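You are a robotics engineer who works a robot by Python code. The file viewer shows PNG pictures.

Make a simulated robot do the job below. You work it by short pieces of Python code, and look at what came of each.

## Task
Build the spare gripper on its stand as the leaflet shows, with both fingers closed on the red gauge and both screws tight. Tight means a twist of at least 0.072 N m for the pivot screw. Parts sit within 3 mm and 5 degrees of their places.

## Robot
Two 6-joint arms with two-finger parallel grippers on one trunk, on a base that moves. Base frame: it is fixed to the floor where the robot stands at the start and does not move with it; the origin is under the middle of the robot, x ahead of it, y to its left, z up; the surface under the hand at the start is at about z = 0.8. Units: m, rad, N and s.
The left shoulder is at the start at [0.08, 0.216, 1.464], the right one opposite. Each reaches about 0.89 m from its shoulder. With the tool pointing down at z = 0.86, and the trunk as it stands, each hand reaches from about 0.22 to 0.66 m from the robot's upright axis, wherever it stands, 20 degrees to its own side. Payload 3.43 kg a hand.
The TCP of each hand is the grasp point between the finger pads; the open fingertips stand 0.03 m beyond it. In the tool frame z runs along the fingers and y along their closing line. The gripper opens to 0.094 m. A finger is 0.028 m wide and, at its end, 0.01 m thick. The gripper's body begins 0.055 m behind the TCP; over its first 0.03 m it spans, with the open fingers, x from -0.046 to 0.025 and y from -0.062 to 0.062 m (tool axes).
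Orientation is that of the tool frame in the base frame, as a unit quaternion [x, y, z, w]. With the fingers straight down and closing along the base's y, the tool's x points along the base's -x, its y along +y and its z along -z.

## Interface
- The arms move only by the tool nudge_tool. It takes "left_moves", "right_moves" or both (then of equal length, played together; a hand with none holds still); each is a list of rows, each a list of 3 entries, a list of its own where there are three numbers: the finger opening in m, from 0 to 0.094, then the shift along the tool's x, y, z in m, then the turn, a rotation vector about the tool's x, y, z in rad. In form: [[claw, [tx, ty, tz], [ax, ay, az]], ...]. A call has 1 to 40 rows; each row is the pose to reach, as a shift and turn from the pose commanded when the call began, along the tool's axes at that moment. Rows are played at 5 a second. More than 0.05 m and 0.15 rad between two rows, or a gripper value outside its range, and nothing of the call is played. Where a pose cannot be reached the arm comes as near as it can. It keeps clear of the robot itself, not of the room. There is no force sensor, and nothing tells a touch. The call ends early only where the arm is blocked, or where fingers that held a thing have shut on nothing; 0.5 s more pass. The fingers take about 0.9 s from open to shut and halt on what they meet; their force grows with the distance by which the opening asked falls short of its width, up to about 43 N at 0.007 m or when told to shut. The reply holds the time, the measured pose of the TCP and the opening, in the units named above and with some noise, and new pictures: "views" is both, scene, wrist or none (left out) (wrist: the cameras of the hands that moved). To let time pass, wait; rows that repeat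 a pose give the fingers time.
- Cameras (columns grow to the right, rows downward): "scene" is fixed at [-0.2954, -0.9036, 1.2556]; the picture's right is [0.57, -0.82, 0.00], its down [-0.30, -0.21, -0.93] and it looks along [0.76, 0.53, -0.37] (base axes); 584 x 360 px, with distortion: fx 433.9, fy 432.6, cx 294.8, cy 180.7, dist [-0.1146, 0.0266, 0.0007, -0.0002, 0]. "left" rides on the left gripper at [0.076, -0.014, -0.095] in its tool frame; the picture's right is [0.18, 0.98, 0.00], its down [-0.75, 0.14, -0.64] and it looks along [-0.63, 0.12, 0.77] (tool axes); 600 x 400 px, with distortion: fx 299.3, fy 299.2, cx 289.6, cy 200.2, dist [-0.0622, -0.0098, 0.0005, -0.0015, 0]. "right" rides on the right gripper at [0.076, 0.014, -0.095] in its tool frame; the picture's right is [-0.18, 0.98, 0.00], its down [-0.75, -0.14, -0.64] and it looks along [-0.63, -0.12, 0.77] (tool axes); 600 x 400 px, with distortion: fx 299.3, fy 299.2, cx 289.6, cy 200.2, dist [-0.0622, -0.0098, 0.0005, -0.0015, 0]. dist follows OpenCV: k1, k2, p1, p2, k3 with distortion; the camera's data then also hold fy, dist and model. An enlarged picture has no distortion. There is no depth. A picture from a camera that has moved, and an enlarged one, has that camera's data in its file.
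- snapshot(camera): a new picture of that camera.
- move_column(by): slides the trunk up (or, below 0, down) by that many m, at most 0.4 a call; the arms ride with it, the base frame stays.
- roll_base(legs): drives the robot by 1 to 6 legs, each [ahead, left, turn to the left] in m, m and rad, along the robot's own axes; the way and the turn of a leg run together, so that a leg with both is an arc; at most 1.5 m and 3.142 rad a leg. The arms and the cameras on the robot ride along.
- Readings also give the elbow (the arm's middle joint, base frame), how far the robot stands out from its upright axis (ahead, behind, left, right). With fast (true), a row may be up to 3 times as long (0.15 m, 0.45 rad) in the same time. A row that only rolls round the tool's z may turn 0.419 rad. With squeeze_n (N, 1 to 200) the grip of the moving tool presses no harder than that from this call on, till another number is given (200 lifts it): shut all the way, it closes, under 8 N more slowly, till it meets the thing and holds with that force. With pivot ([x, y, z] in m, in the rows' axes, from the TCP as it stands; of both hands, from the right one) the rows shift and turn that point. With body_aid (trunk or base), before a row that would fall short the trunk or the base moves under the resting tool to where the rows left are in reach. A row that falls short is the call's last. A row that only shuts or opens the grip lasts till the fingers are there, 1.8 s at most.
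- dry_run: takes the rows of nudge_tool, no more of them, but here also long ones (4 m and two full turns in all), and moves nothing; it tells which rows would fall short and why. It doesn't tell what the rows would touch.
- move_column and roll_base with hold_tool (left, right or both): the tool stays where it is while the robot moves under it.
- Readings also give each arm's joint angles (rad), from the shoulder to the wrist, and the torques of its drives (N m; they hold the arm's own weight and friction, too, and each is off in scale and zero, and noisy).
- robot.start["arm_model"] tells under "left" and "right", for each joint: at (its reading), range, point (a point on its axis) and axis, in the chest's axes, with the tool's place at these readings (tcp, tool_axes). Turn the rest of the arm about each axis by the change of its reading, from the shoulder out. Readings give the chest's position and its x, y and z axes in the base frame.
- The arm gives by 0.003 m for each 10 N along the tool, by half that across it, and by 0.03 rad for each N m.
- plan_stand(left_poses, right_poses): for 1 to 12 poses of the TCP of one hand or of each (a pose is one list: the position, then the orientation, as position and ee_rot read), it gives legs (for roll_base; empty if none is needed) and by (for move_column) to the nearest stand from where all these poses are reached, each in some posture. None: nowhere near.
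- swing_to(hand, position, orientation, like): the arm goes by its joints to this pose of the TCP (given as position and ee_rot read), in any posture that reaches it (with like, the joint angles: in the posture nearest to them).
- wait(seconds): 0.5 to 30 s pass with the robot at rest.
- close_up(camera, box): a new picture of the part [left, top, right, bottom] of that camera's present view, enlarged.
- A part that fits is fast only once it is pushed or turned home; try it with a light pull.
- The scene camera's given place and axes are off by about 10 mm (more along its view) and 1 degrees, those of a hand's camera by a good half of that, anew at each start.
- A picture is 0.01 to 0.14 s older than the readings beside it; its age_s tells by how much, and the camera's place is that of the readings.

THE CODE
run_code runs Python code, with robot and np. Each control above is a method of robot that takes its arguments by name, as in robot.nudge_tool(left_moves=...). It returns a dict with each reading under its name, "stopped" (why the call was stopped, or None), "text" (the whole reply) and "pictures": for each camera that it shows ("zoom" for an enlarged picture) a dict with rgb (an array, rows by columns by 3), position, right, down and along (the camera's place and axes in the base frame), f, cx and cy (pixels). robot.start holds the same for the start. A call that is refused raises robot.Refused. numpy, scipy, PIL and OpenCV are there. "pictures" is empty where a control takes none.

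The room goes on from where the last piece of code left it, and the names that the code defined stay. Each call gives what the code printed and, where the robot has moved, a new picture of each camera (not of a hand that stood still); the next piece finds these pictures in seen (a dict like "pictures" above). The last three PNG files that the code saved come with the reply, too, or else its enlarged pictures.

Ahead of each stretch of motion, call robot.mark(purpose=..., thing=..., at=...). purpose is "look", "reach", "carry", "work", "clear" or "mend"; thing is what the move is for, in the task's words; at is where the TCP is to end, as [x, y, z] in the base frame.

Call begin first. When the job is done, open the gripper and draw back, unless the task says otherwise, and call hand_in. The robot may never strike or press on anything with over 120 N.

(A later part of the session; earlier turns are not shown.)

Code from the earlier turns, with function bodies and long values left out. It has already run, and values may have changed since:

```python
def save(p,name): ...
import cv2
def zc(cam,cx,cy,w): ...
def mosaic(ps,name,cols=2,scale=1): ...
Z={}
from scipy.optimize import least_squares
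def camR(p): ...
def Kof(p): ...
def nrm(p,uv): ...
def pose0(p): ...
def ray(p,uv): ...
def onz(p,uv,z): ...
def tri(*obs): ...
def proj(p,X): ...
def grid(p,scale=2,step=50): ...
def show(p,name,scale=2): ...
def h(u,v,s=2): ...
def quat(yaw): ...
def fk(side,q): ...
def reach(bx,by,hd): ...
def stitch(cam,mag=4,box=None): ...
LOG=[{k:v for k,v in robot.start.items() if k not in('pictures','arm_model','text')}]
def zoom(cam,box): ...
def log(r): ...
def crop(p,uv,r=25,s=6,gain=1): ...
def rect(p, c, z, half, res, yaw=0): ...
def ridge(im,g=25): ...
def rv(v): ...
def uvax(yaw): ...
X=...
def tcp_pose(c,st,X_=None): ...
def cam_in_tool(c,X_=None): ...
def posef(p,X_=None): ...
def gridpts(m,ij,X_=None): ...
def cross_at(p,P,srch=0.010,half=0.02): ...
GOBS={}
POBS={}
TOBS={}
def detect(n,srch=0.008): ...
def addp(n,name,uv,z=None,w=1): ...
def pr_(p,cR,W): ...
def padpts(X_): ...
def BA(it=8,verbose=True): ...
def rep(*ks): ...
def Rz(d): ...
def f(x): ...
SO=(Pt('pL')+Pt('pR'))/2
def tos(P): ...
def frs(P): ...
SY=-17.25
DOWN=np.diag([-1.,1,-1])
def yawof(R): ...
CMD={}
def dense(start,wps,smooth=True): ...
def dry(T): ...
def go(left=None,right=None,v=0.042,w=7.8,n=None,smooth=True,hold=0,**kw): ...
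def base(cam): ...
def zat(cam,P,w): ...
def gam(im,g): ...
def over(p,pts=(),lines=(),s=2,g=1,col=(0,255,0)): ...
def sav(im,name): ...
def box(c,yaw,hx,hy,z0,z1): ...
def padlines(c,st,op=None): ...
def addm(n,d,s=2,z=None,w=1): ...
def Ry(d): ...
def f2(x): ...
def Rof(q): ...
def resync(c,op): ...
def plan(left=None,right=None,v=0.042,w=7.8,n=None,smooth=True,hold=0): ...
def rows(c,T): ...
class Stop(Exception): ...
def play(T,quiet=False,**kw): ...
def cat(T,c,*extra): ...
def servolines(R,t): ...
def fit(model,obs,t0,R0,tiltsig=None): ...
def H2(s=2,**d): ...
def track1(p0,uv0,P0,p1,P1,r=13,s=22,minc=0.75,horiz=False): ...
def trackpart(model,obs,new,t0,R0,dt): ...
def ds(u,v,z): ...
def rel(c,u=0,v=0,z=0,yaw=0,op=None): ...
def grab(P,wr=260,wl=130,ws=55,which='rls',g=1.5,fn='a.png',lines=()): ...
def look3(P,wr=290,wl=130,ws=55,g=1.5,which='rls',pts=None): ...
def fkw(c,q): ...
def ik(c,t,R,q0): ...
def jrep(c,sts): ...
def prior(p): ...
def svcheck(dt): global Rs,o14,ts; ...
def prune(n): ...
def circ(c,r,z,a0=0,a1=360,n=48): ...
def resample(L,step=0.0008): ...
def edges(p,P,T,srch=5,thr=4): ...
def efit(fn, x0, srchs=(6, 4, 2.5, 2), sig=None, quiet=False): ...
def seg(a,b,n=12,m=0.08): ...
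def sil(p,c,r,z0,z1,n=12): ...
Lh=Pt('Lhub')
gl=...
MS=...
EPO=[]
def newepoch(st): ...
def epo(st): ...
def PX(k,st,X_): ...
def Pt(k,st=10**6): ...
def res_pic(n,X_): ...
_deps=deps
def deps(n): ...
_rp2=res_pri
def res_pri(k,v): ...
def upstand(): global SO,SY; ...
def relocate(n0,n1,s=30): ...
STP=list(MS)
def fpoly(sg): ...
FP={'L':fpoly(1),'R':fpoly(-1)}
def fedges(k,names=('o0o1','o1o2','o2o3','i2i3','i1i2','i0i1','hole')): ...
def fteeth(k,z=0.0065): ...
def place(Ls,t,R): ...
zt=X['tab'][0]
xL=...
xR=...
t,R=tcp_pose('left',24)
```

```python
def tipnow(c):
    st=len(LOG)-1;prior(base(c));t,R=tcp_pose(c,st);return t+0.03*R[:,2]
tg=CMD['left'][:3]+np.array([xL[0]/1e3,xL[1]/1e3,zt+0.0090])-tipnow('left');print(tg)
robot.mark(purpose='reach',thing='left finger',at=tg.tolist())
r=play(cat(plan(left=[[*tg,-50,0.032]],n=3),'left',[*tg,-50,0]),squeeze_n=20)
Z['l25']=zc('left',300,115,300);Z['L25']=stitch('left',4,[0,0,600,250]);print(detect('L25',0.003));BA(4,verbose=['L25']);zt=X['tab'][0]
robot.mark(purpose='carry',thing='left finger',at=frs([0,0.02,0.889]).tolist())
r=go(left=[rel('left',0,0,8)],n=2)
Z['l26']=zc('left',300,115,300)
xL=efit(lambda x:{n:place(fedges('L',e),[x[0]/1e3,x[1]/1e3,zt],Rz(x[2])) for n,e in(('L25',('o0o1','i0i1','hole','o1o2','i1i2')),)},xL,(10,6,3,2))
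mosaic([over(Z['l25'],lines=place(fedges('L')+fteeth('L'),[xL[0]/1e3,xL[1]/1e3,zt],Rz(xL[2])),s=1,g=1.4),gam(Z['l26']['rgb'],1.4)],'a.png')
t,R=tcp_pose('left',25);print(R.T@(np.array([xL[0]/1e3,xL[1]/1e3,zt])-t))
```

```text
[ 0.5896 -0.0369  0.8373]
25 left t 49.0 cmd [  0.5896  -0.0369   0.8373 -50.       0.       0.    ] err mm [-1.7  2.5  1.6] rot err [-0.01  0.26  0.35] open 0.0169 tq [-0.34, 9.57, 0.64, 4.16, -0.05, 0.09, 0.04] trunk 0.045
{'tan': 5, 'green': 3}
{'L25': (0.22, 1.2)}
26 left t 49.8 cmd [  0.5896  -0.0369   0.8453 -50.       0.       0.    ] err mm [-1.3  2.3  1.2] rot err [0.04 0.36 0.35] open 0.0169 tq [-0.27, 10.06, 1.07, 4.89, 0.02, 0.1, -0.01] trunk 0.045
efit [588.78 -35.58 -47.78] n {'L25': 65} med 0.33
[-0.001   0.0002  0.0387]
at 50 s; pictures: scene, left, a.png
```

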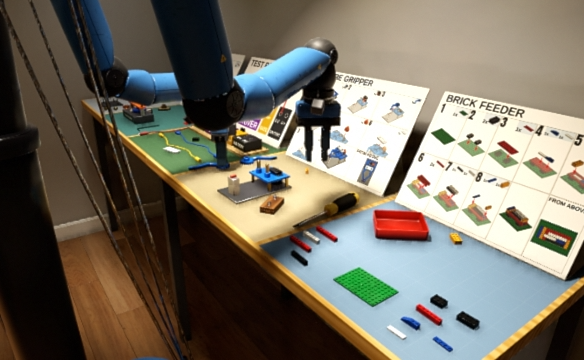

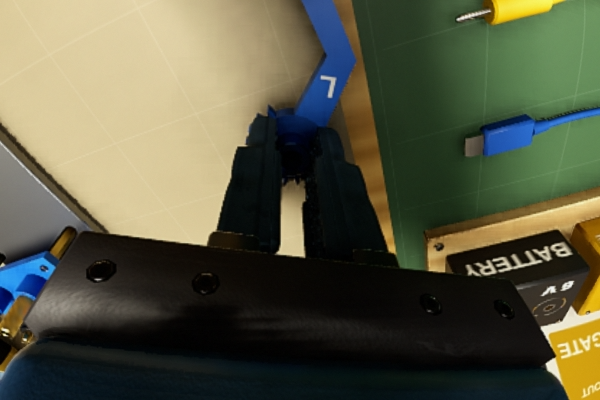

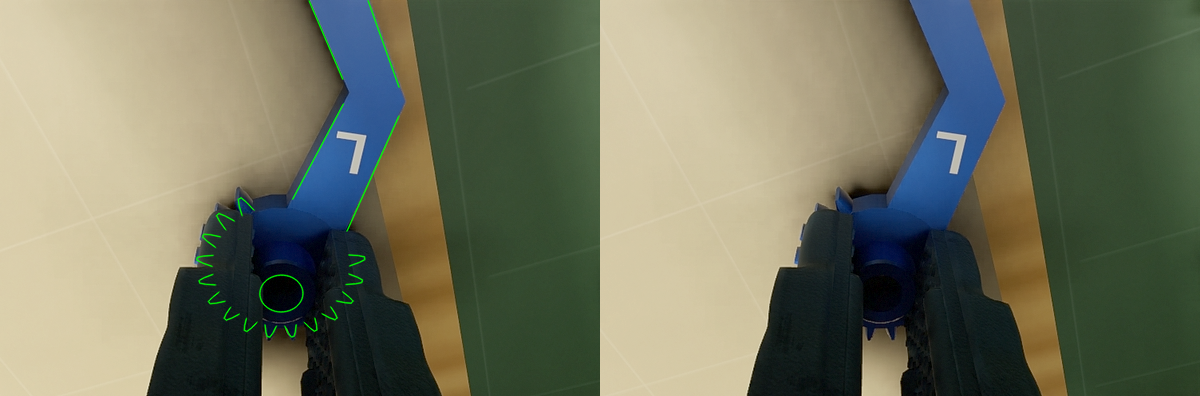

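```python
t,R=tcp_pose('left',25);INH=(R.T@(np.array([xL[0]/1e3,xL[1]/1e3,zt])-t),R.T@Rz(xL[2]))
def held(c,st=None):
    st=len(LOG)-1 if st is None else st;t,R=tcp_pose(c,st);return t+R@INH[0],R@INH[1]
def yw_(R): return np.degrees(np.arctan2(R[1,0],R[0,0]))
yw=-50+(SY-3-xL[2])+0.2;tg=frs([0,0.02,0.8755])-Rz(yw)@DOWN@INH[0]-[-0.0006,0.0020,0.0011];c0=CMD['left']
r=go(left=[[c0[0],c0[1]-0.015,0.91,-46,0],[tg[0]+0.003,tg[1]+0.02,0.935,yw,0],[tg[0],tg[1],0.925,yw,0],[*tg,yw,0]],v=0.03)
def survey(refs,P=None,wr=270,wl=330,ws=75):
    st=len(LOG)-1;P=frs([-0.03,0,0.86]) if P is None else P;newepoch(st);ns=[]
    for n0 in refs:
        cam=Z[n0]['cam'];n=cam[0]+str(st)
        if n not in ns: Z[n]=zat(cam,P,dict(r=wr,l=wl,s=ws)[cam[0]]);ns.append(n)
        print(n,relocate(n0,n))
    BA(5,verbose=[n for n in ns if POBS.get(n)]);upstand();print('stand',SO,round(SY,2));return st
st=survey(['s3_st','r24']);Z['l27']=zc('left',280,110,330);Z['L27']=stitch('left',4,[0,0,600,250]);print(detect('L27',0.004));BA(4,verbose=['L27'])
tp,Rp=held('left');print(tos(tp)*1000,yw_(Rp)-SY)
ln=place(fedges('L')+fteeth('L'),tp,Rp)
sav(over(Z['l27'],pts=[Pt(k) for k in STP],lines=ln,g=1.4),'a.png')
Z['r27b']=zat('right',tp,90);Z['s27b']=zat('scene',tp,40)
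mosaic([over(Z[n],lines=ln,s=1,g=1.4) for n in('r27','s27','r27b','s27b')],'b.png')
```

```text
27 left t 52.3 cmd [  0.551   -0.2074   0.9131 -22.5413   0.       0.    ] err mm [0.9 2.2 0.9] rot err [0.   0.   0.06] open 0.0169 tq [-0.45, 11.14, 0.63, 4.81, 0.05, 0.12, 0.03] trunk 0.045
s27 (['d_nr', 'pR', 'c_nr'], array([-0.2, -0.3]))
r27 (['c_nr', 'd_nr', 'c_nl', 'd_fl'], array([-0.5,  0.1]))
{'s27': (0.39, 0.6), 'r27': (0.89, 1.3)}
stand [ 0.5457 -0.2244  0.8728] -17.7
{'tan': 16, 'green': 2}
{'L27': (0.14, 0.5)}
[  0.4102  20.5006 875.984 ] -2.7109625349074413
at 52 s; pictures: scene, left, a.png, b.png
```

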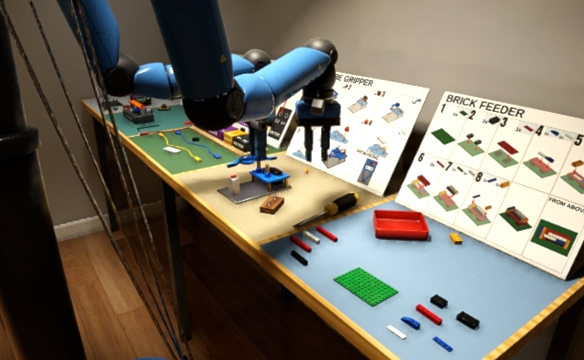

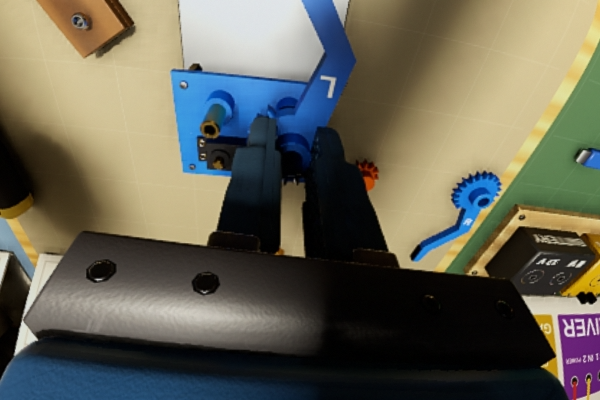

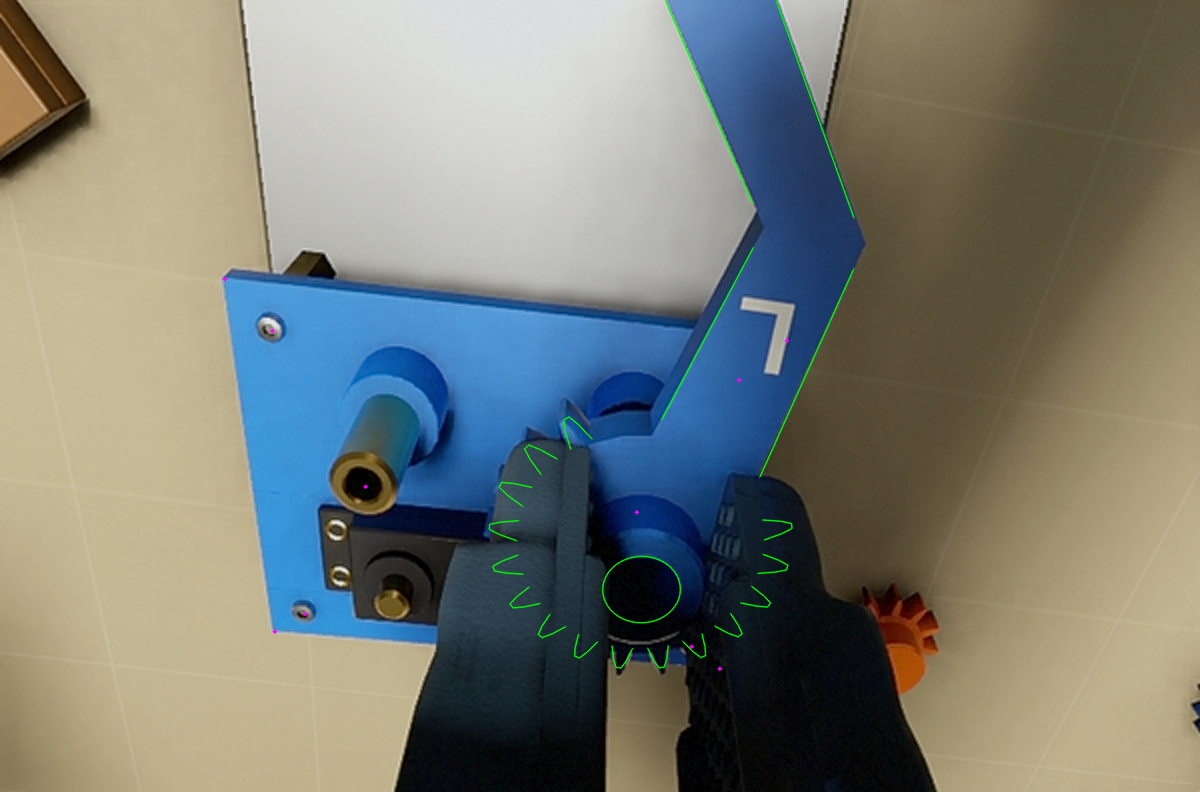

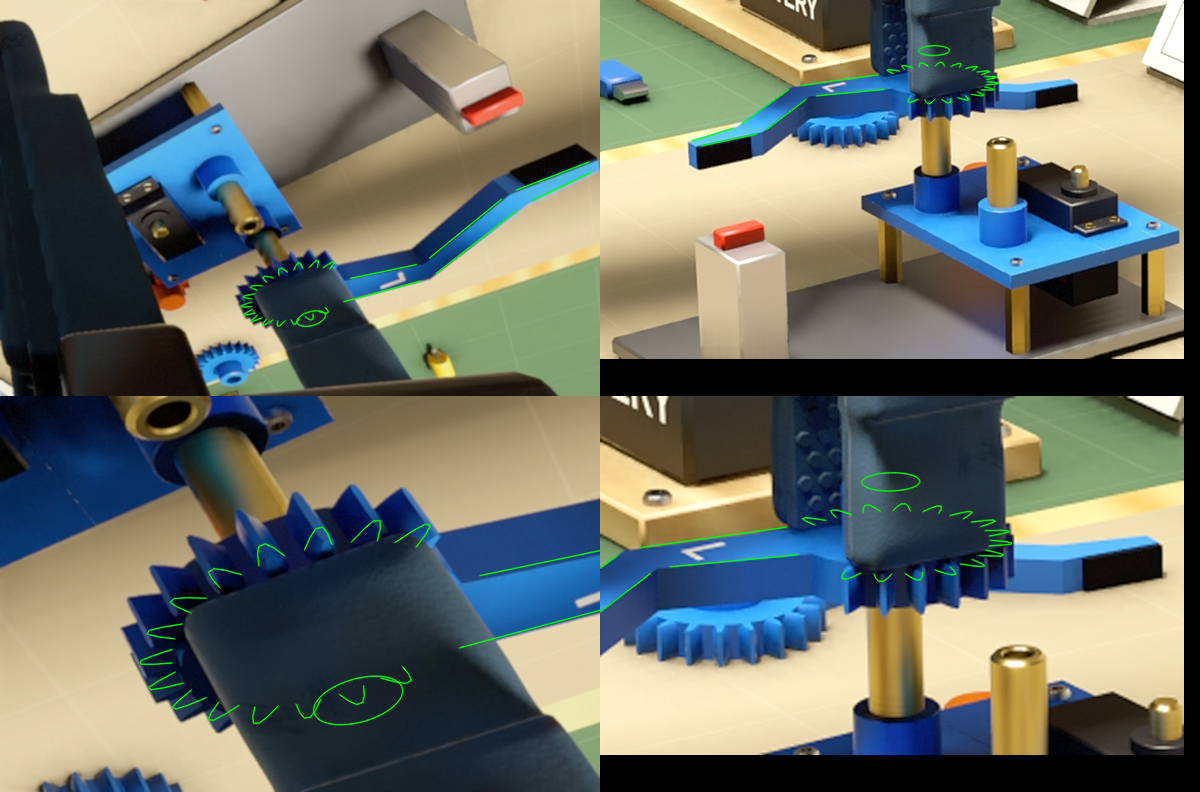

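```python
def mergeepoch():
    e=EPO.pop();X.pop(('S',e))
mergeepoch()
addm('l27',dict(c_nr=(224,279),d_nr=(269,329),pR=(363,484),d_fr=(302,612),c_fr=(273,632)))
BA(5,verbose=['l27','L27','r27','s27','r24','s24']);upstand();print(SO,SY)
tp,Rp=held('left');print(tos(tp)*1000,yw_(Rp)-SY,Rp[:2,2])
for n in('s27b','r27b'):
    C=posef(Z[n])[0];d=tp-C;nn=np.array([-d[1],d[0],0]);nn/=np.linalg.norm(nn)
    a=efit(lambda x:{n:sil(Z[n],frs([0,0.02,0])+nn*x[0]/1e3,x[1]/1e3,0.853,0.863)},[0,4.9]);print(n,nn@Rz(SY))
def tipsl(k,A): return [seg([0.0217,0,0.002],[0.0217,0,0.006],4)@Rz(a).T for a in A]
mosaic([over(Z[n],lines=place(fedges('L')+tipsl('L',np.arange(-144,1,18)),tp,Rp)+sil(Z[n],frs([0,0.02,0]),0.0049,0.852,0.865),s=2,g=1.4)[100:600,200:1000] for n in('r27b','s27b')],'a.png',1)
```

```text
{'l27': (1.33, 3.1), 'L27': (0.11, 0.5), 'r27': (0.87, 1.4), 's27': (0.32, 0.7), 'r24': (0.64, 1.4), 's24': (0.41, 2.3)}
[ 0.5454 -0.2246  0.8728] -17.619493092691343
[  0.6494  20.8234 875.9957] -2.7903655524609867 [-0.0048 -0.0029]
efit [-0.04  4.93] n {'s27b': 22} med 0.12
s27b [-0.8406  0.5417  0.    ]
efit [0.34 5.03] n {'r27b': 22} med 0.25
r27b [-0.9986  0.0524  0.    ]
at 52 s; pictures: a.png
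```

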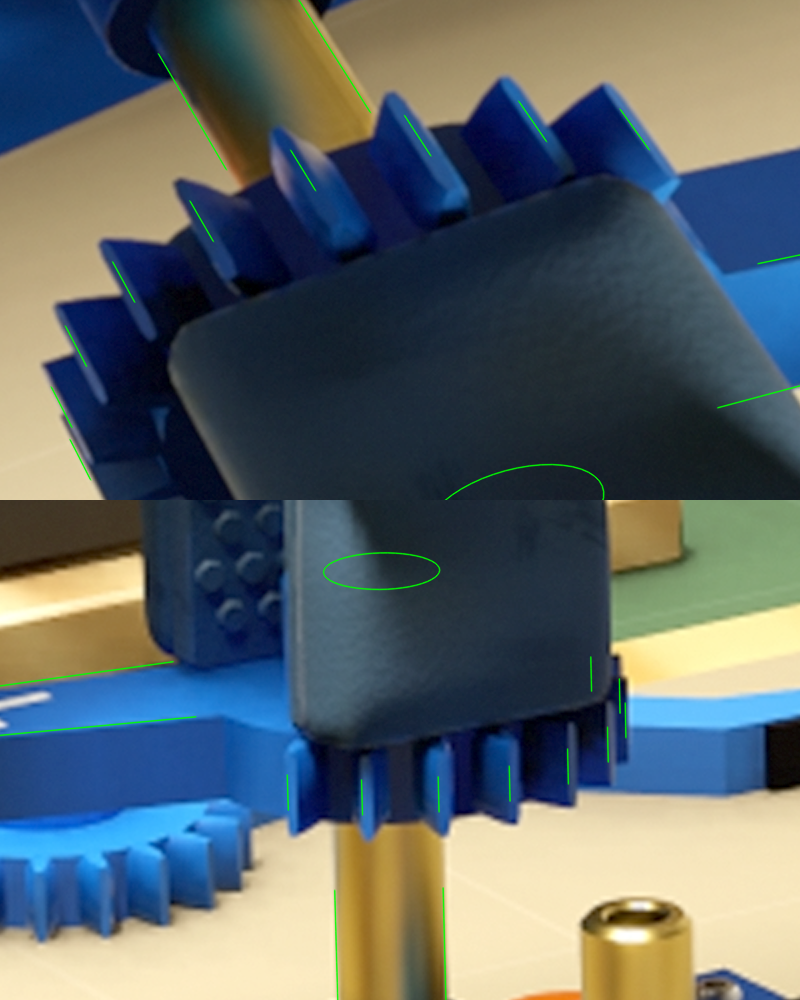

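```python
r=play({'left':np.array([rel('left',-0.7,-0.8,-1),rel('left',-0.7,-0.8,-2.5),rel('left',-0.7,-0.8,-4.3),rel('left',-0.7,-0.8,-6.3)])})
def chk(c,refs,hw,lines=lambda t,R:[],keep=False):
    st=len(LOG)-1;n=c[0]+str(st);old=X[('S',EPO[-1])].copy();newepoch(st);ns=[]
    for n0 in refs:
        cam=Z[n0]['cam'];m=cam[0]+str(st)
        if m not in ns: Z[m]=zc(cam,*hw) if cam==c else zat(cam,frs([-0.03,0,0.86]),dict(r=270,l=200,s=75)[cam[0]]);ns.append(m)
        print(m,relocate(n0,m),end=' ')
    BA(4,verbose=[m for m in ns if POBS.get(m)]);d=X[('S',st)]-old;print('stand moved',(d[:2]*1000).round(2),round(np.degrees(d[3]),2))
    if np.linalg.norm(d[:2])<0.0005 and abs(d[3])<0.005 and not keep: mergeepoch();BA(3,verbose=False)
    upstand();tp,Rp=held(c);print('held',tos(tp)*1000,round(yw_(Rp)-SY,2));jrep(c,[st])
    mosaic([over(Z[m],lines=lines(tp,Rp),s=1,g=1.4) for m in ns],'a.png',3 if len(ns)>2 else 2,scale=0.8 if len(ns)>2 else 1);return tp,Rp
fl=lambda t,R:place(fedges('L'),t,R)
tp,Rp=chk('left',['l27','s24','r24'],(280,110,330),fl)
```

```text
28 left t 53.3 cmd [  0.5501  -0.208    0.9068 -22.5413   0.       0.    ] err mm [0.1 1.8 1.1] rot err [-0.02 -0.11  0.06] open 0.0169 tq [-0.25, 10.55, 0.72, 4.66, 0.19, -0.09, -0.1] trunk 0.045
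l28 (['c_nr', 'd_nr', 'pR', 'd_fr', 'c_fr'], array([ 0.3, -0.9])) s28 (['d_nr', 'pR', 'c_nr'], array([-0.1, -0.3])) r28 (['c_nr', 'd_nr', 'c_nl'], array([-0.7, -0.2])) {'l28': (1.58, 3.1), 's28': (0.39, 0.7), 'r28': (0.86, 1.8)}
stand moved [0.25 0.13] -0.19
held [ -0.3647  19.925  870.1138] -2.73
28 fk-cmd [0.3 2.9 1.9] vis-cmd [0.1 2.6 2. ] dq [ 5.9 -4.3  0.  11.8 -0.2 -6.5 -2.2] [-0.401  0.197  0.     1.485  0.    -1.681  0.182]
at 53 s; pictures: scene, left, a.png
```

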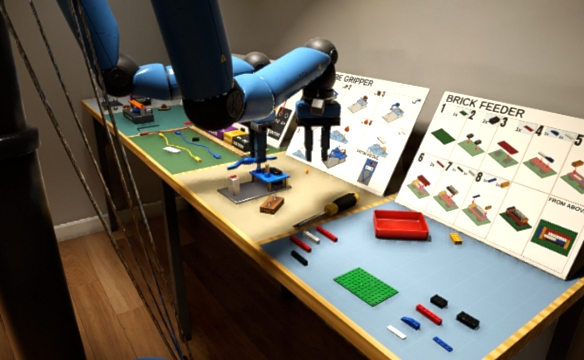

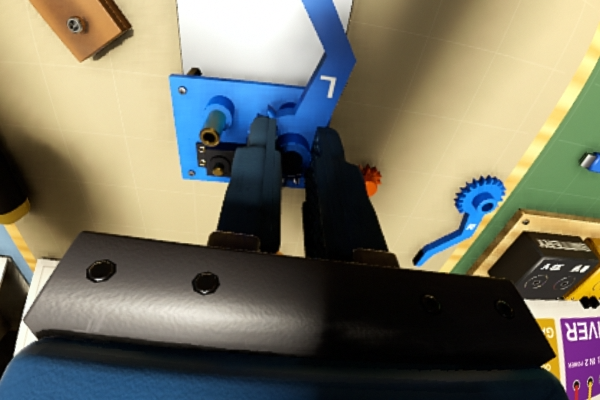

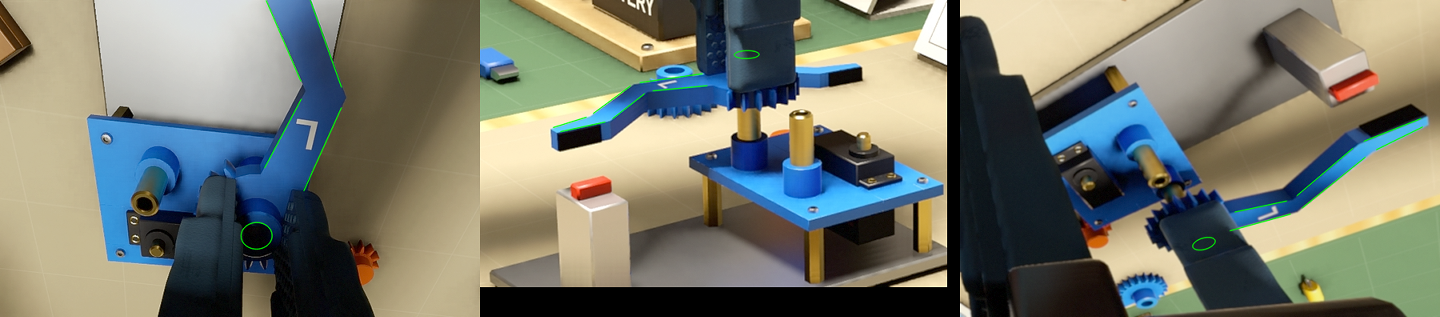

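```python
r=play({'left':np.array([rel('left',0.25,0.05,-z) for z in(2.5,8,14,18.5,20.5,21.5)])})
tp,Rp=chk('left',['l27','s24','r24'],(280,130,380),fl)
mosaic([gam(zat('scene',frs([-0.04,0.01,0.855]),60)['rgb'],1.3),gam(zat('right',frs([-0.085,0,0.855]),90)['rgb'],1.3)],'b.png')
```

```text
29 left t 54.8 cmd [  0.5504  -0.208    0.8853 -22.5413   0.       0.    ] err mm [1.1 2.3 4.7] rot err [-0.02 -0.11  0.06] open 0.0169 tq [-0.78, 9.02, 0.66, 3.14, 0.03, 0.51, -0.01] trunk 0.045
l29 (['c_nr', 'd_nr', 'pR', 'd_fr', 'c_fr'], array([ 1. , -0.7])) s29 (['d_nr', 'c_nr'], array([-0. , -0.1])) r29 (['c_nr', 'd_nr'], array([-2.2,  1.8])) {'l29': (1.22, 2.5), 's29': (0.44, 0.8), 'r29': (1.09, 1.4)}
stand moved [0.43 0.18] -0.07
held [  0.0143  19.9717 851.2734] -2.7
29 fk-cmd [0.6 2.6 3.8] vis-cmd [0.3 2.6 4.7] dq [  5.7  -2.9   0.   15.9  -0.2 -14.1  -1.9] [-0.401  0.202  0.     1.417  0.    -1.62   0.182]
at 55 s; pictures: scene, left, a.png, b.png
```

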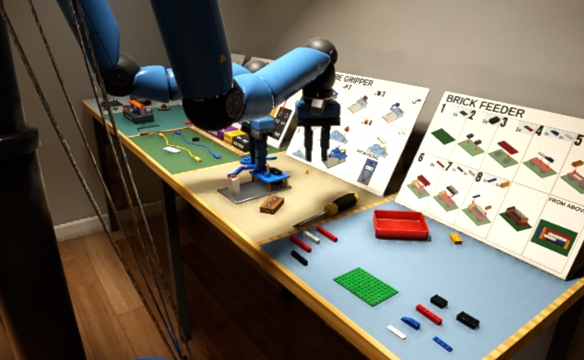

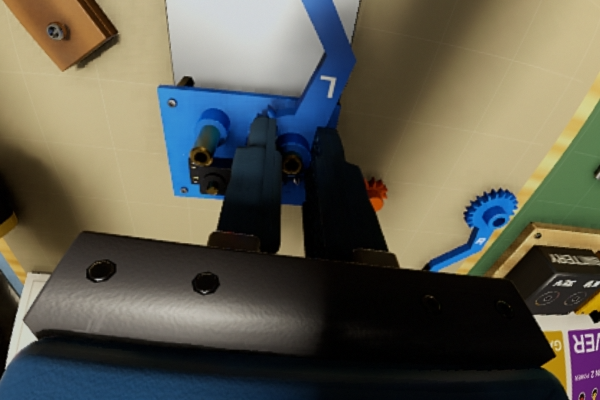

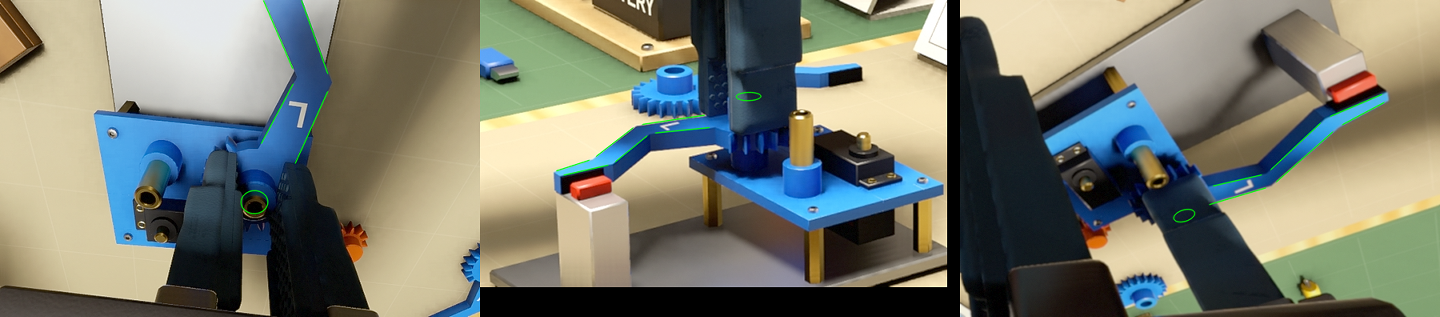

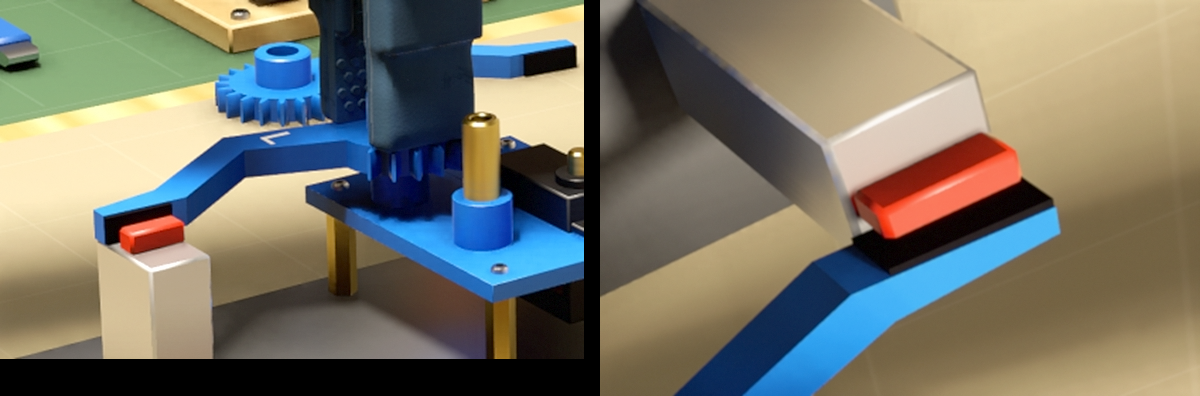

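```python
Z['l29b']=zat('left',frs([0,-0.02,0.852]),100)
x=efit(lambda x:{'l29b':[circ(frs([0,-0.02,0]),x[0]/1e3,x[1]/1e3,SY+110,SY+215)],'s29':[circ(frs([0,-0.02,0]),x[0]/1e3,x[1]/1e3,150,290)]+sil(Z['s29'],frs([0,-0.02,0]),x[0]/1e3,0.84,0.849)},[8,851],(3,2,2))
assert abs(x[1]-851.2)<0.7
robot.mark(purpose='clear',thing='left finger',at=rel('left',0,0,32)[:3].tolist())
a=[rel('left',0,0,2.2),rel('left',0,0,2.2,op=0.028)]
r=play({'left':np.array(a)})
tg=np.array([xR[0]/1e3+0.0003,xR[1]/1e3-0.0012,0.860]);c0=CMD['left']
robot.mark(purpose='reach',thing='right finger',at=[tg[0],tg[1],0.839])
r=go(left=[[c0[0],c0[1],0.925,c0[3],0.028],[c0[0]+0.01,c0[1]+0.012,0.93,c0[3]+8,0.028],[tg[0],tg[1],0.90,62,0.032],[*tg,70,0.032]])
Z['L31']=stitch('left',4,[0,0,600,250]);print(detect('L31',0.004));BA(4,verbose=['L31']);prune('L31');BA(3,verbose=['L31']);zt=X['tab'][0]
Z['l31']=zc('left',295,135,200)
xR2=efit(lambda x:{n:place(fedges('R',e),[x[0]/1e3,x[1]/1e3,zt],Rz(xR[2])) for n,e in(('l31',('hole',)),)},xR[:2]);print(xR,tipnow('left'))
Z['s31']=zat('scene',frs([-0.03,0,0.86]),75);Z['r31']=zat('right',frs([-0.03,0,0.86]),270);print(relocate('s24','s31'),relocate('r24','r31'));BA(3,verbose=['s31','r31']);upstand()
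aL=efit(lambda x:{n:place(fedges('L',('o1o2','o2o3','i1i2','i0i1')),frs([0,0.02,0.851]),Rz(SY+x[0])) for n in('s31','r31')},[-2.7],(3,2,2))
mosaic([over(Z['l31'],lines=place(fedges('R')+fteeth('R'),[xR2[0]/1e3,xR2[1]/1e3,zt],Rz(xR[2])),s=1,g=1.4)]+[over(Z[n],lines=place(fedges('L'),frs([0,0.02,0.851]),Rz(SY+aL[0])),s=1) for n in('s31','r31')],'a.png',3,0.8)
```

```text
efit [  7.98 850.8 ] n {'l29b': 47, 's29': 68} med 0.26
30 left t 55.7 cmd [  0.5504  -0.208    0.8875 -22.5413   0.028    0.    ] err mm [1.6 2.  2.3] rot err [-0.27  0.4   0.06] open 0.0284 tq [-0.19, 9.53, 0.63, 4.37, 0.01, 0.08, -0.03] trunk 0.045
31 left t 59.2 cmd [ 0.6756 -0.0573  0.86   70.      0.032   0.    ] err mm [-1.2  3.2  1.9] rot err [-0.09 -0.07  0.37] open 0.0313 tq [-0.41, 13.53, 0.5, 4.72, -0.01, -0.01, -0.1] trunk 0.045
{'tan': 6, 'green': 1}
{'L31': (0.4, 0.8)}
{'L31': (0.39, 0.8)}
efit [675.19 -55.86] n {'l31': 47} med 0.15
[675.3471 -56.1213 156.7814] [ 0.6756 -0.0546  0.8307]
(['d_nr', 'pR', 'pL', 'c_nr', 'c_nl', 'c_fl'], array([-0.1, -0.4])) (['c_nr', 'd_nr', 'pR', 'pL', 'd_fl'], array([0.3, 0.1]))
{'s31': (0.49, 2.6), 'r31': (0.73, 1.3)}
efit [-1.9] n {'s31': 44, 'r31': 44} med 0.19
at 59 s; pictures: scene, left, a.png
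```

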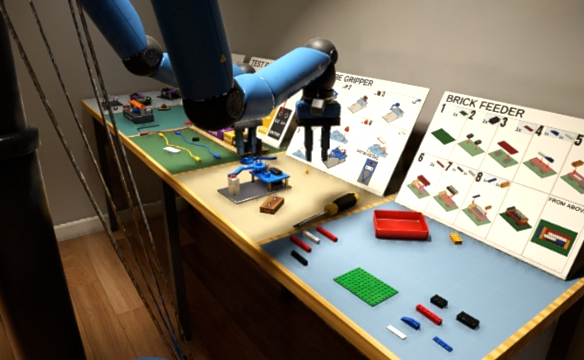

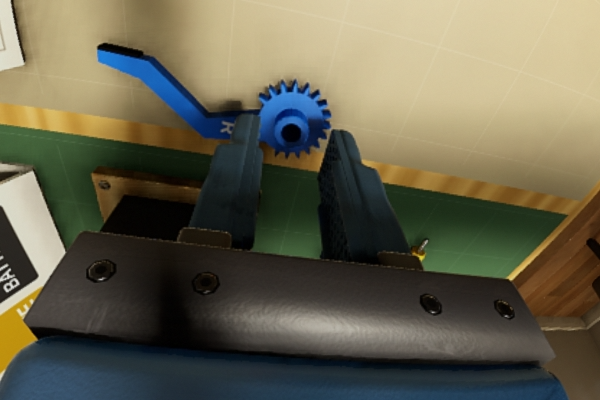

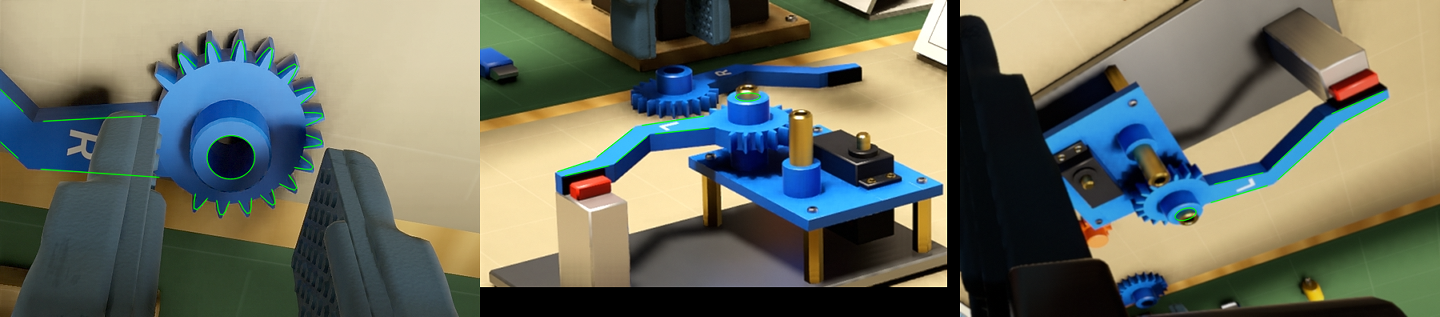

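```python
tg=CMD['left'][:3]+np.array([xR2[0]/1e3,xR2[1]/1e3,zt+0.0091])-tipnow('left');print(tg)
r=play(cat(plan(left=[[*tg,70,0.032]],n=3),'left',[*tg,70,0]),squeeze_n=20)
Z['l32']=zc('left',230,120,360);Z['L32']=stitch('left',4,[0,0,600,250]);print(detect('L32',0.003));BA(4,verbose=['L32']);zt=X['tab'][0]
robot.mark(purpose='carry',thing='right finger',at=frs([0,-0.02,0.89]).tolist())
r=go(left=[rel('left',0,0,8)],n=2)
Z['l33']=zc('left',230,120,360)
xR=efit(lambda x:{n:place(fedges('R',e),[x[0]/1e3,x[1]/1e3,zt],Rz(x[2])) for n,e in(('L32',('hole','o1o2','o2o3','i1i2')),)},[*xR2,xR[2]],(12,6,3,2))
mosaic([over(Z['l32'],lines=place(fedges('R')+fteeth('R'),[xR[0]/1e3,xR[1]/1e3,zt],Rz(xR[2])),s=1,g=1.4),gam(Z['l33']['rgb'],1.4)],'a.png')
t,R=tcp_pose('left',32);INH=(R.T@(np.array([xR[0]/1e3,xR[1]/1e3,zt])-t),R.T@Rz(xR[2]));print(INH[0],yawof(R))
```

```text
[ 0.6752 -0.0586  0.8377]
32 left t 61.5 cmd [ 0.6752 -0.0586  0.8377 70.      0.      0.    ] err mm [-0.7  2.7  1.5] rot err [-0.07  0.09  0.3 ] open 0.017 tq [-0.33, 14.1, 0.42, 4.42, 0.01, 0.02, -0.01] trunk 0.045
{'tan': 8}
{'L32': (0.46, 0.9)}
33 left t 62.3 cmd [ 0.6752 -0.0586  0.8457 70.      0.      0.    ] err mm [-1.2  3.6  0.3] rot err [-0.07  0.09  0.3 ] open 0.017 tq [-0.17, 14.27, 0.45, 4.37, 0.0, 0.11, 0.02] trunk 0.045
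efit [674.59 -55.34 156.91] n {'L32': 60} med 0.54
[-0.0008  0.0001  0.0385] 70.15514502495253
at 62 s; pictures: scene, left, a.png
```

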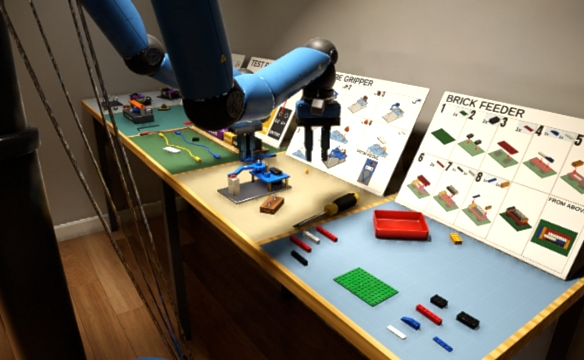

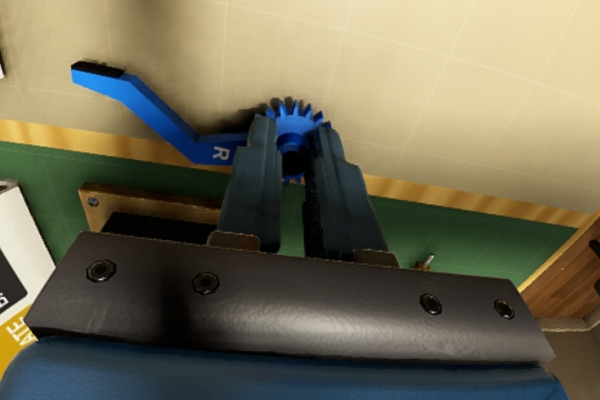

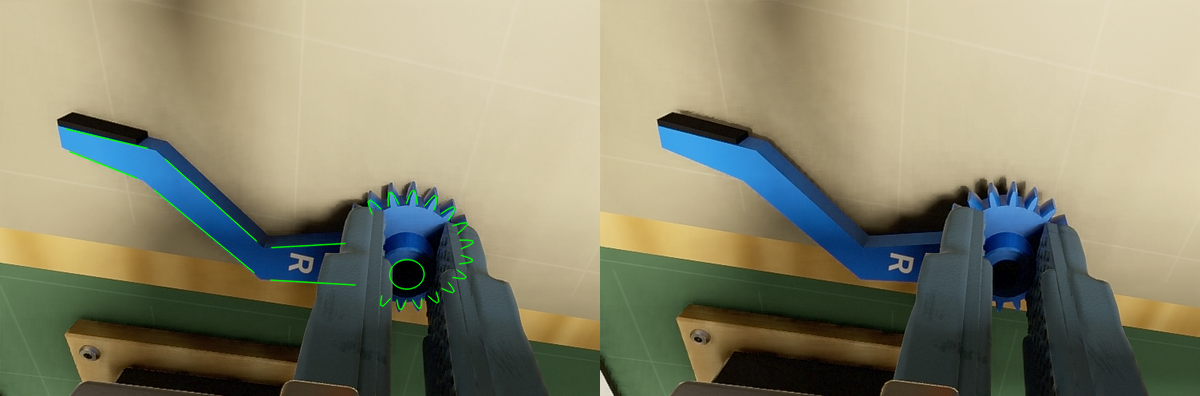

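```python
yw=70.155+(SY+2.3-xR[2])-0.1;tg=frs([0,-0.02,0.8755])-Rz(yw)@DOWN@INH[0]-[0.0003,0.0026,0.0016];c0=CMD['left']
r=go(left=[[c0[0]-0.005,c0[1]-0.005,0.925,55,0],[0.61,-0.13,0.935,-70,0],[tg[0]+0.004,tg[1]+0.012,0.932,yw,0],[tg[0],tg[1],0.924,yw,0],[*tg,yw,0]],v=0.03,w=8.3)
st=len(LOG)-1;Z['l34']=zc('left',230,130,400);Z['L34']=stitch('left',4,[0,0,600,250]);print(detect('L34',0.004));BA(4,verbose=['L34'])
tp,Rp=held('left');print(tos(tp)*1000,yw_(Rp)-SY)
ln=place(fedges('R')+tipsl('R',np.arange(-99,136,18)),tp,Rp)
sav(over(Z['l34'],pts=[Pt(k) for k in STP],lines=ln,g=1.4),'a.png')
Z['r34b']=zat('right',tp,90);Z['s34b']=zat('scene',tp,40)
mosaic([over(Z[n],lines=ln+sil(Z[n],frs([0,-0.02,0]),0.0049,0.852,0.865),s=1,g=1.4) for n in('r34b','s34b')],'b.png')
```

```text
34 left t 67.7 cmd [   0.5391   -0.2454    0.9124 -102.2182    0.        0.    ] err mm [1.  3.9 2.2] rot err [-0.22  0.27  0.04] open 0.017 tq [-0.45, 11.06, 0.72, 4.7, -0.01, 0.03, 0.05] trunk 0.045
Traceback (most recent call last):
  File "code48", line 3, in <module>
    st=len(LOG)-1;Z['l34']=zc('left',230,130,400);Z['L34']=stitch('left',4,[0,0,600,250]);print(detect('L34',0.004));BA(4,verbose=['L34'])
                           ~~^^^^^^^^^^^^^^^^^^^^
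  File "code2", line 6, in zc
    return zoom(cam,[cx-w/2,cy-h/2,cx+w/2,cy+h/2])
  File "code9", line 22, in zoom
    p=robot.close_up(camera=cam,box=[float(b) for b in box])['pictures']['zoom']; p['cam']=cam;p['st']=len(LOG)-1; return p
      ~~~~~~~~~~~~~~^^^^^^^^^^^^^^^^^^^^^^^^^^^^^^^^^^^^^^^^
Refused: -3.3333333333333144 is not a number from 0 to 400
at 68 s; pictures: scene, left
```

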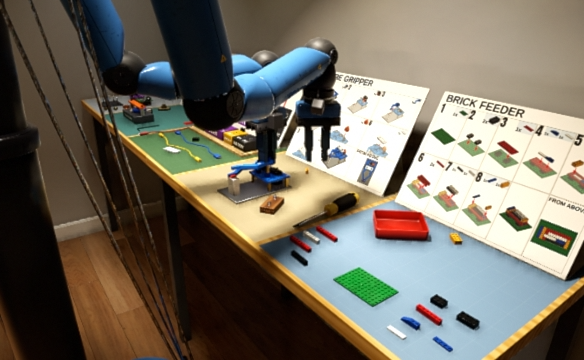

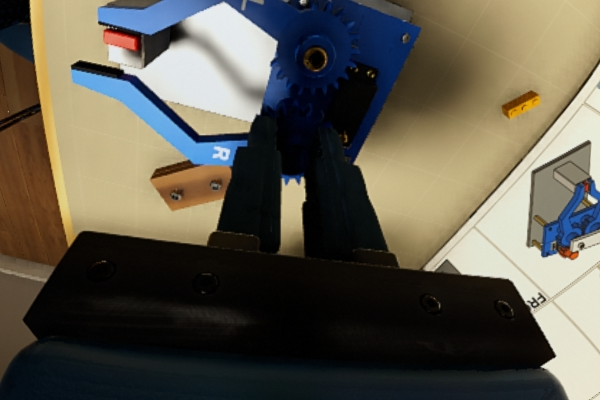

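```python
def zc(cam,cx,cy,w):
    W,H=(584,360) if cam=='scene' else (600,400);hh=w*H/W;cx=np.clip(cx,w/2+1e-6,W-w/2-1e-6);cy=np.clip(cy,hh/2+1e-6,H-hh/2-1e-6)
    return zoom(cam,[cx-w/2,cy-hh/2,cx+w/2,cy+hh/2])
Z['l34']=zc('left',310,90,270);Z['L34']=stitch('left',4,[0,0,600,250]);print(detect('L34',0.004));BA(4,verbose=['L34'])
tp,Rp=held('left');print(tos(tp)*1000,yw_(Rp)-SY)
ln=place(fedges('R')+tipsl('R',np.arange(-99,136,18)),tp,Rp)
sav(over(Z['l34'],pts=[Pt(k) for k in STP],lines=ln,g=1.8),'a.png')
Z['r34b']=zat('right',tp,90);Z['s34b']=zat('scene',tp,40)
mosaic([over(Z[n],lines=ln+sil(Z[n],frs([0,-0.02,0]),0.0049,0.852,0.865),s=1,g=1.4) for n in('r34b','s34b')],'b.png')
```

```text
{'tan': 10}
{'L34': (0.36, 1.3)}
[  0.566  -19.7092 876.1334] 2.313801684332283
at 68 s; pictures: a.png, b.png
```

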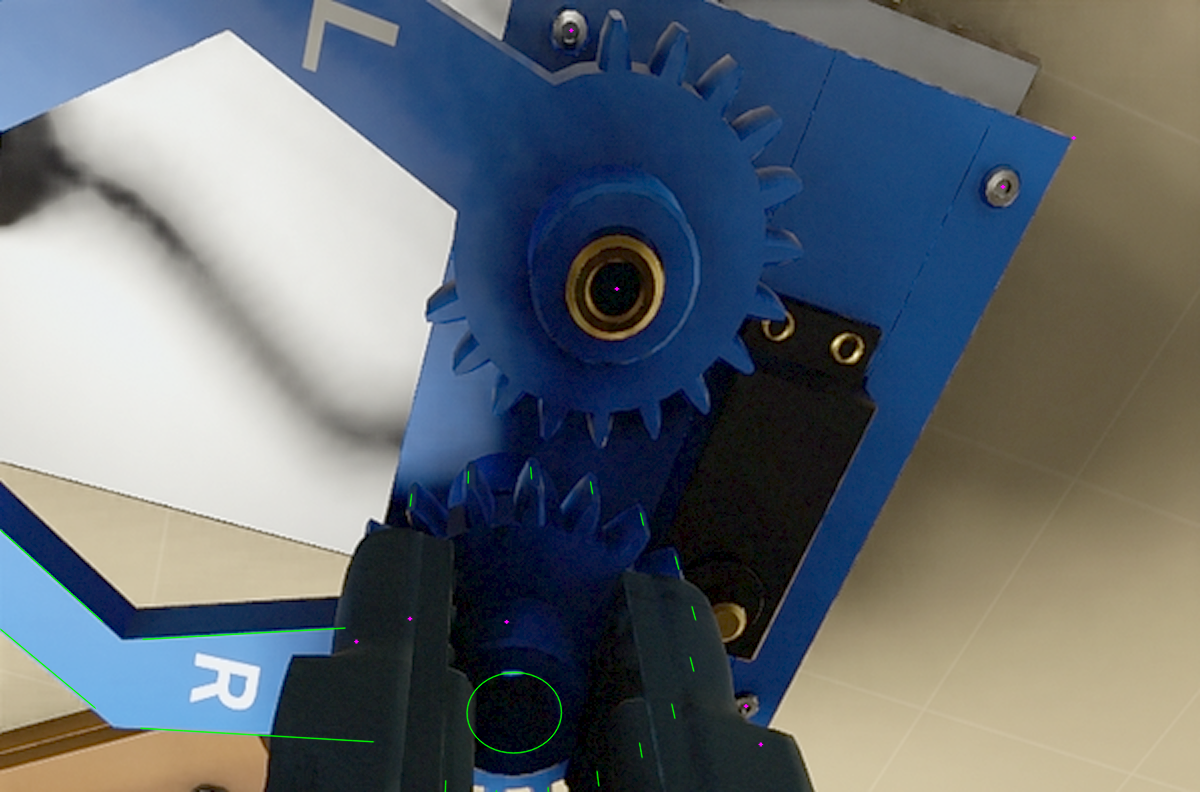

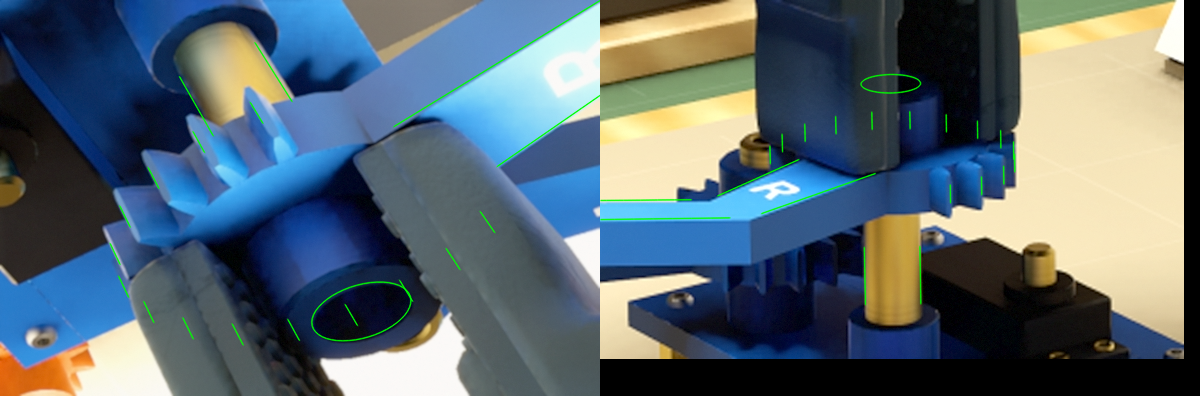

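```python
addm('l34',dict(d_nl=(569,31),pL=(615,288),d_fl=(1002,187),c_fl=(1072,141),d_fr=(746,707)));BA(4,verbose=['l34']);upstand()
tp,Rp=held('left');e=np.array([0,-20])-tos(tp)[:2]*1000;print(e);e*=0.85
r=play({'left':np.array([rel('left',*e,-z) for z in(1,2.5,4.3,6.5)])})
fl=lambda t,R:place(fedges('R'),t,R)
tp,Rp=chk('left',['l34','s24'],(310,90,270),fl)
assert tp[2]<0.8708
r=play({'left':np.array([rel('left',0,0,-z) for z in(2,6,9)])})
tp,Rp=chk('left',['l34','s24'],(310,90,290),fl)
sav(over(zc('left',295,95,150),g=1.8,s=1),'b.png')
```

```text
{'l34': (0.86, 4.0)}
[-0.6095 -0.3622]
35 left t 68.8 cmd [   0.5385   -0.2455    0.9059 -102.2182    0.        0.    ] err mm [-0.1  2.9  1.7] rot err [-0.22  0.27  0.13] open 0.017 tq [-0.42, 11.75, 0.74, 4.87, 0.02, 0.09, 0.0] trunk 0.045
l35 (['d_nl', 'pL', 'd_fl', 'c_fl'], array([-1.6, -4.2])) s35 (['c_nr'], array([ 0.4, -0.3])) {'l35': (1.1, 2.5), 's35': (0.55, 0.9)}
stand moved [0.19 0.23] -0.12
held [  0.4745 -20.0981 869.4383] 2.48
35 fk-cmd [1.4 3.  1.5] vis-cmd [1.5 2.6 2. ] dq [ 9.5 -1.6  0.   7.   4.8 -6.4 -5.2] [-0.483  0.236  0.     1.428  0.005 -1.665 -1.126]
36 left t 69.9 cmd [   0.5385   -0.2455    0.8969 -102.2182    0.        0.    ] err mm [2.8 2.7 2.4] rot err [-0.22  0.27  0.13] open 0.017 tq [-0.07, 11.83, 0.19, 4.59, -0.02, 0.28, -0.02] trunk 0.045
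l36 (['d_nl', 'pL', 'd_fl', 'c_fl'], array([-0.1, -2.2])) s36 (['c_nr'], array([ 0.5, -0.3])) {'l36': (0.9, 2.5), 's36': (0.37, 0.6)}
stand moved [0.2  0.06] -0.13
held [  0.3883 -19.9693 860.2919] 2.45
36 fk-cmd [1.3 3.1 2. ] vis-cmd [1.5 2.8 1.9] dq [ 9.5 -1.8  0.   8.7  4.8 -9.  -5.2] [-0.483  0.237  0.     1.4    0.005 -1.639 -1.126]
at 70 s; pictures: scene, left, a.png, b.png
```

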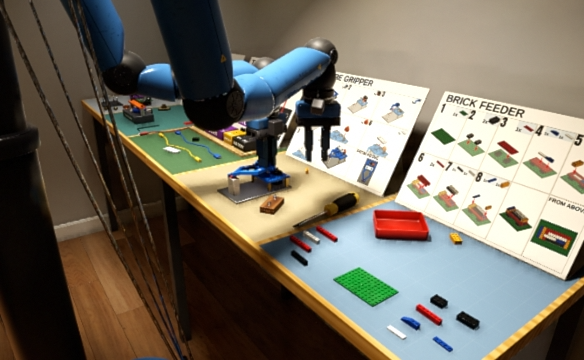

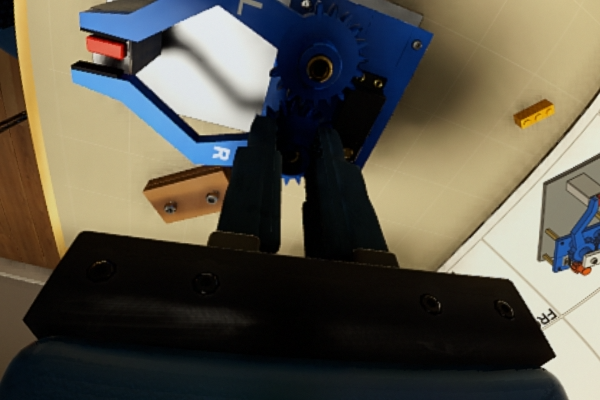

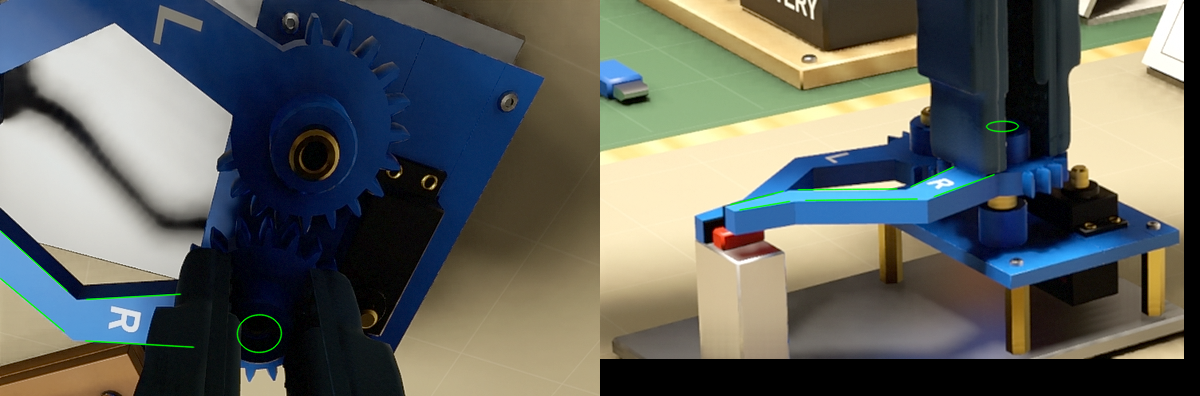

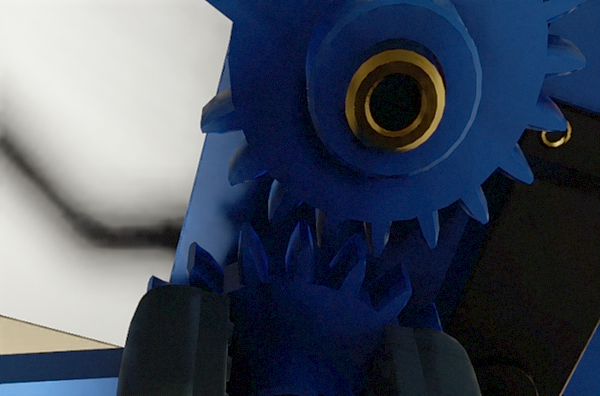

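```python
r=play({'left':np.array([rel('left',-0.1,0,-z) for z in(1.5,4,7,9,10)])})
tp,Rp=chk('left',['l34','s24'],(310,90,290),fl)
def angles(ns,x0,srch=(6,3,2,2)):
    return efit(lambda x:{n:place(fedges('L',e),frs([0,0.02,0.851]),Rz(SY+x[0]))+place(fedges('R',e),frs([0,-0.02,0.851]),Rz(SY+x[1])) for n,e in ns},x0,srch)
EO=('o1o2','o2o3')
if tp[2]<0.8516:
    robot.mark(purpose='work',thing='right finger',at=CMD['left'][:3].tolist())
    r=play({'left':np.array([rel('left',0,0,0.4,-1.2),rel('left',0,0,0.5,-2.5)])})
    tp,Rp=chk('left',['l34','s24'],(310,90,290),fl)
    Z['lg']=zat('left',frs([-0.075,0,0.858]),170);Z['rg']=zat('right',frs([-0.075,0,0.858]),130);aa=angles([('lg',EO),('rg',EO)],[-1.5,0],(12,6,3,2))
    mosaic([Z['lg'],Z['rg']],'b.png')
```

```text
37 left t 71.0 cmd [   0.5384   -0.2455    0.8869 -102.2182    0.        0.    ] err mm [0.9 3.7 3.3] rot err [-0.14  0.18  0.13] open 0.017 tq [-1.64, 10.5, 0.49, 3.93, 0.42, 0.36, 0.03] trunk 0.045
l37 (['d_nl', 'd_fl', 'c_fl'], array([ 0.1, -2.1])) s37 (['c_nr'], array([ 0.6, -0.2])) {'l37': (0.62, 1.4), 's37': (0.37, 0.7)}
stand moved [0.09 0.02] -0.04
held [ -0.015  -20.3111 851.1071] 2.47
37 fk-cmd [0.9 2.8 3.1] vis-cmd [1.  2.5 2.7] dq [  7.6  -3.7  -0.   14.7   2.8 -11.1  -3.3] [-0.485  0.237  0.     1.372  0.003 -1.609 -1.124]
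38 left t 71.7 cmd [   0.5384   -0.2455    0.8874 -104.7182    0.        0.    ] err mm [0.6 3.9 2.8] rot err [-0.41 -0.03  0.5 ] open 0.017 tq [-1.02, 10.68, 0.52, 3.78, 0.44, 0.06, -0.19] trunk 0.045
l38 (['d_nl', 'd_fl', 'c_fl'], array([1.9, 0.7])) s38 (['c_nr'], array([ 0.6, -0.2])) {'l38': (0.81, 1.6), 's38': (0.22, 0.4)}
stand moved [ 0.4  -0.18] -0.36
held [ -0.1685 -20.2679 851.3974] 0.61
38 fk-cmd [0.9 2.3 2.8] vis-cmd [1.1 2.6 2.5] dq [ 7.6 -4.5 -0.  15.   4.8 -7.5  2.4] [-0.485  0.236  0.     1.374  0.005 -1.607 -1.162]
efit [-2.07  1.  ] n {'lg': 26, 'rg': 32} med 0.56
at 72 s; pictures: scene, left, a.png, b.png
```

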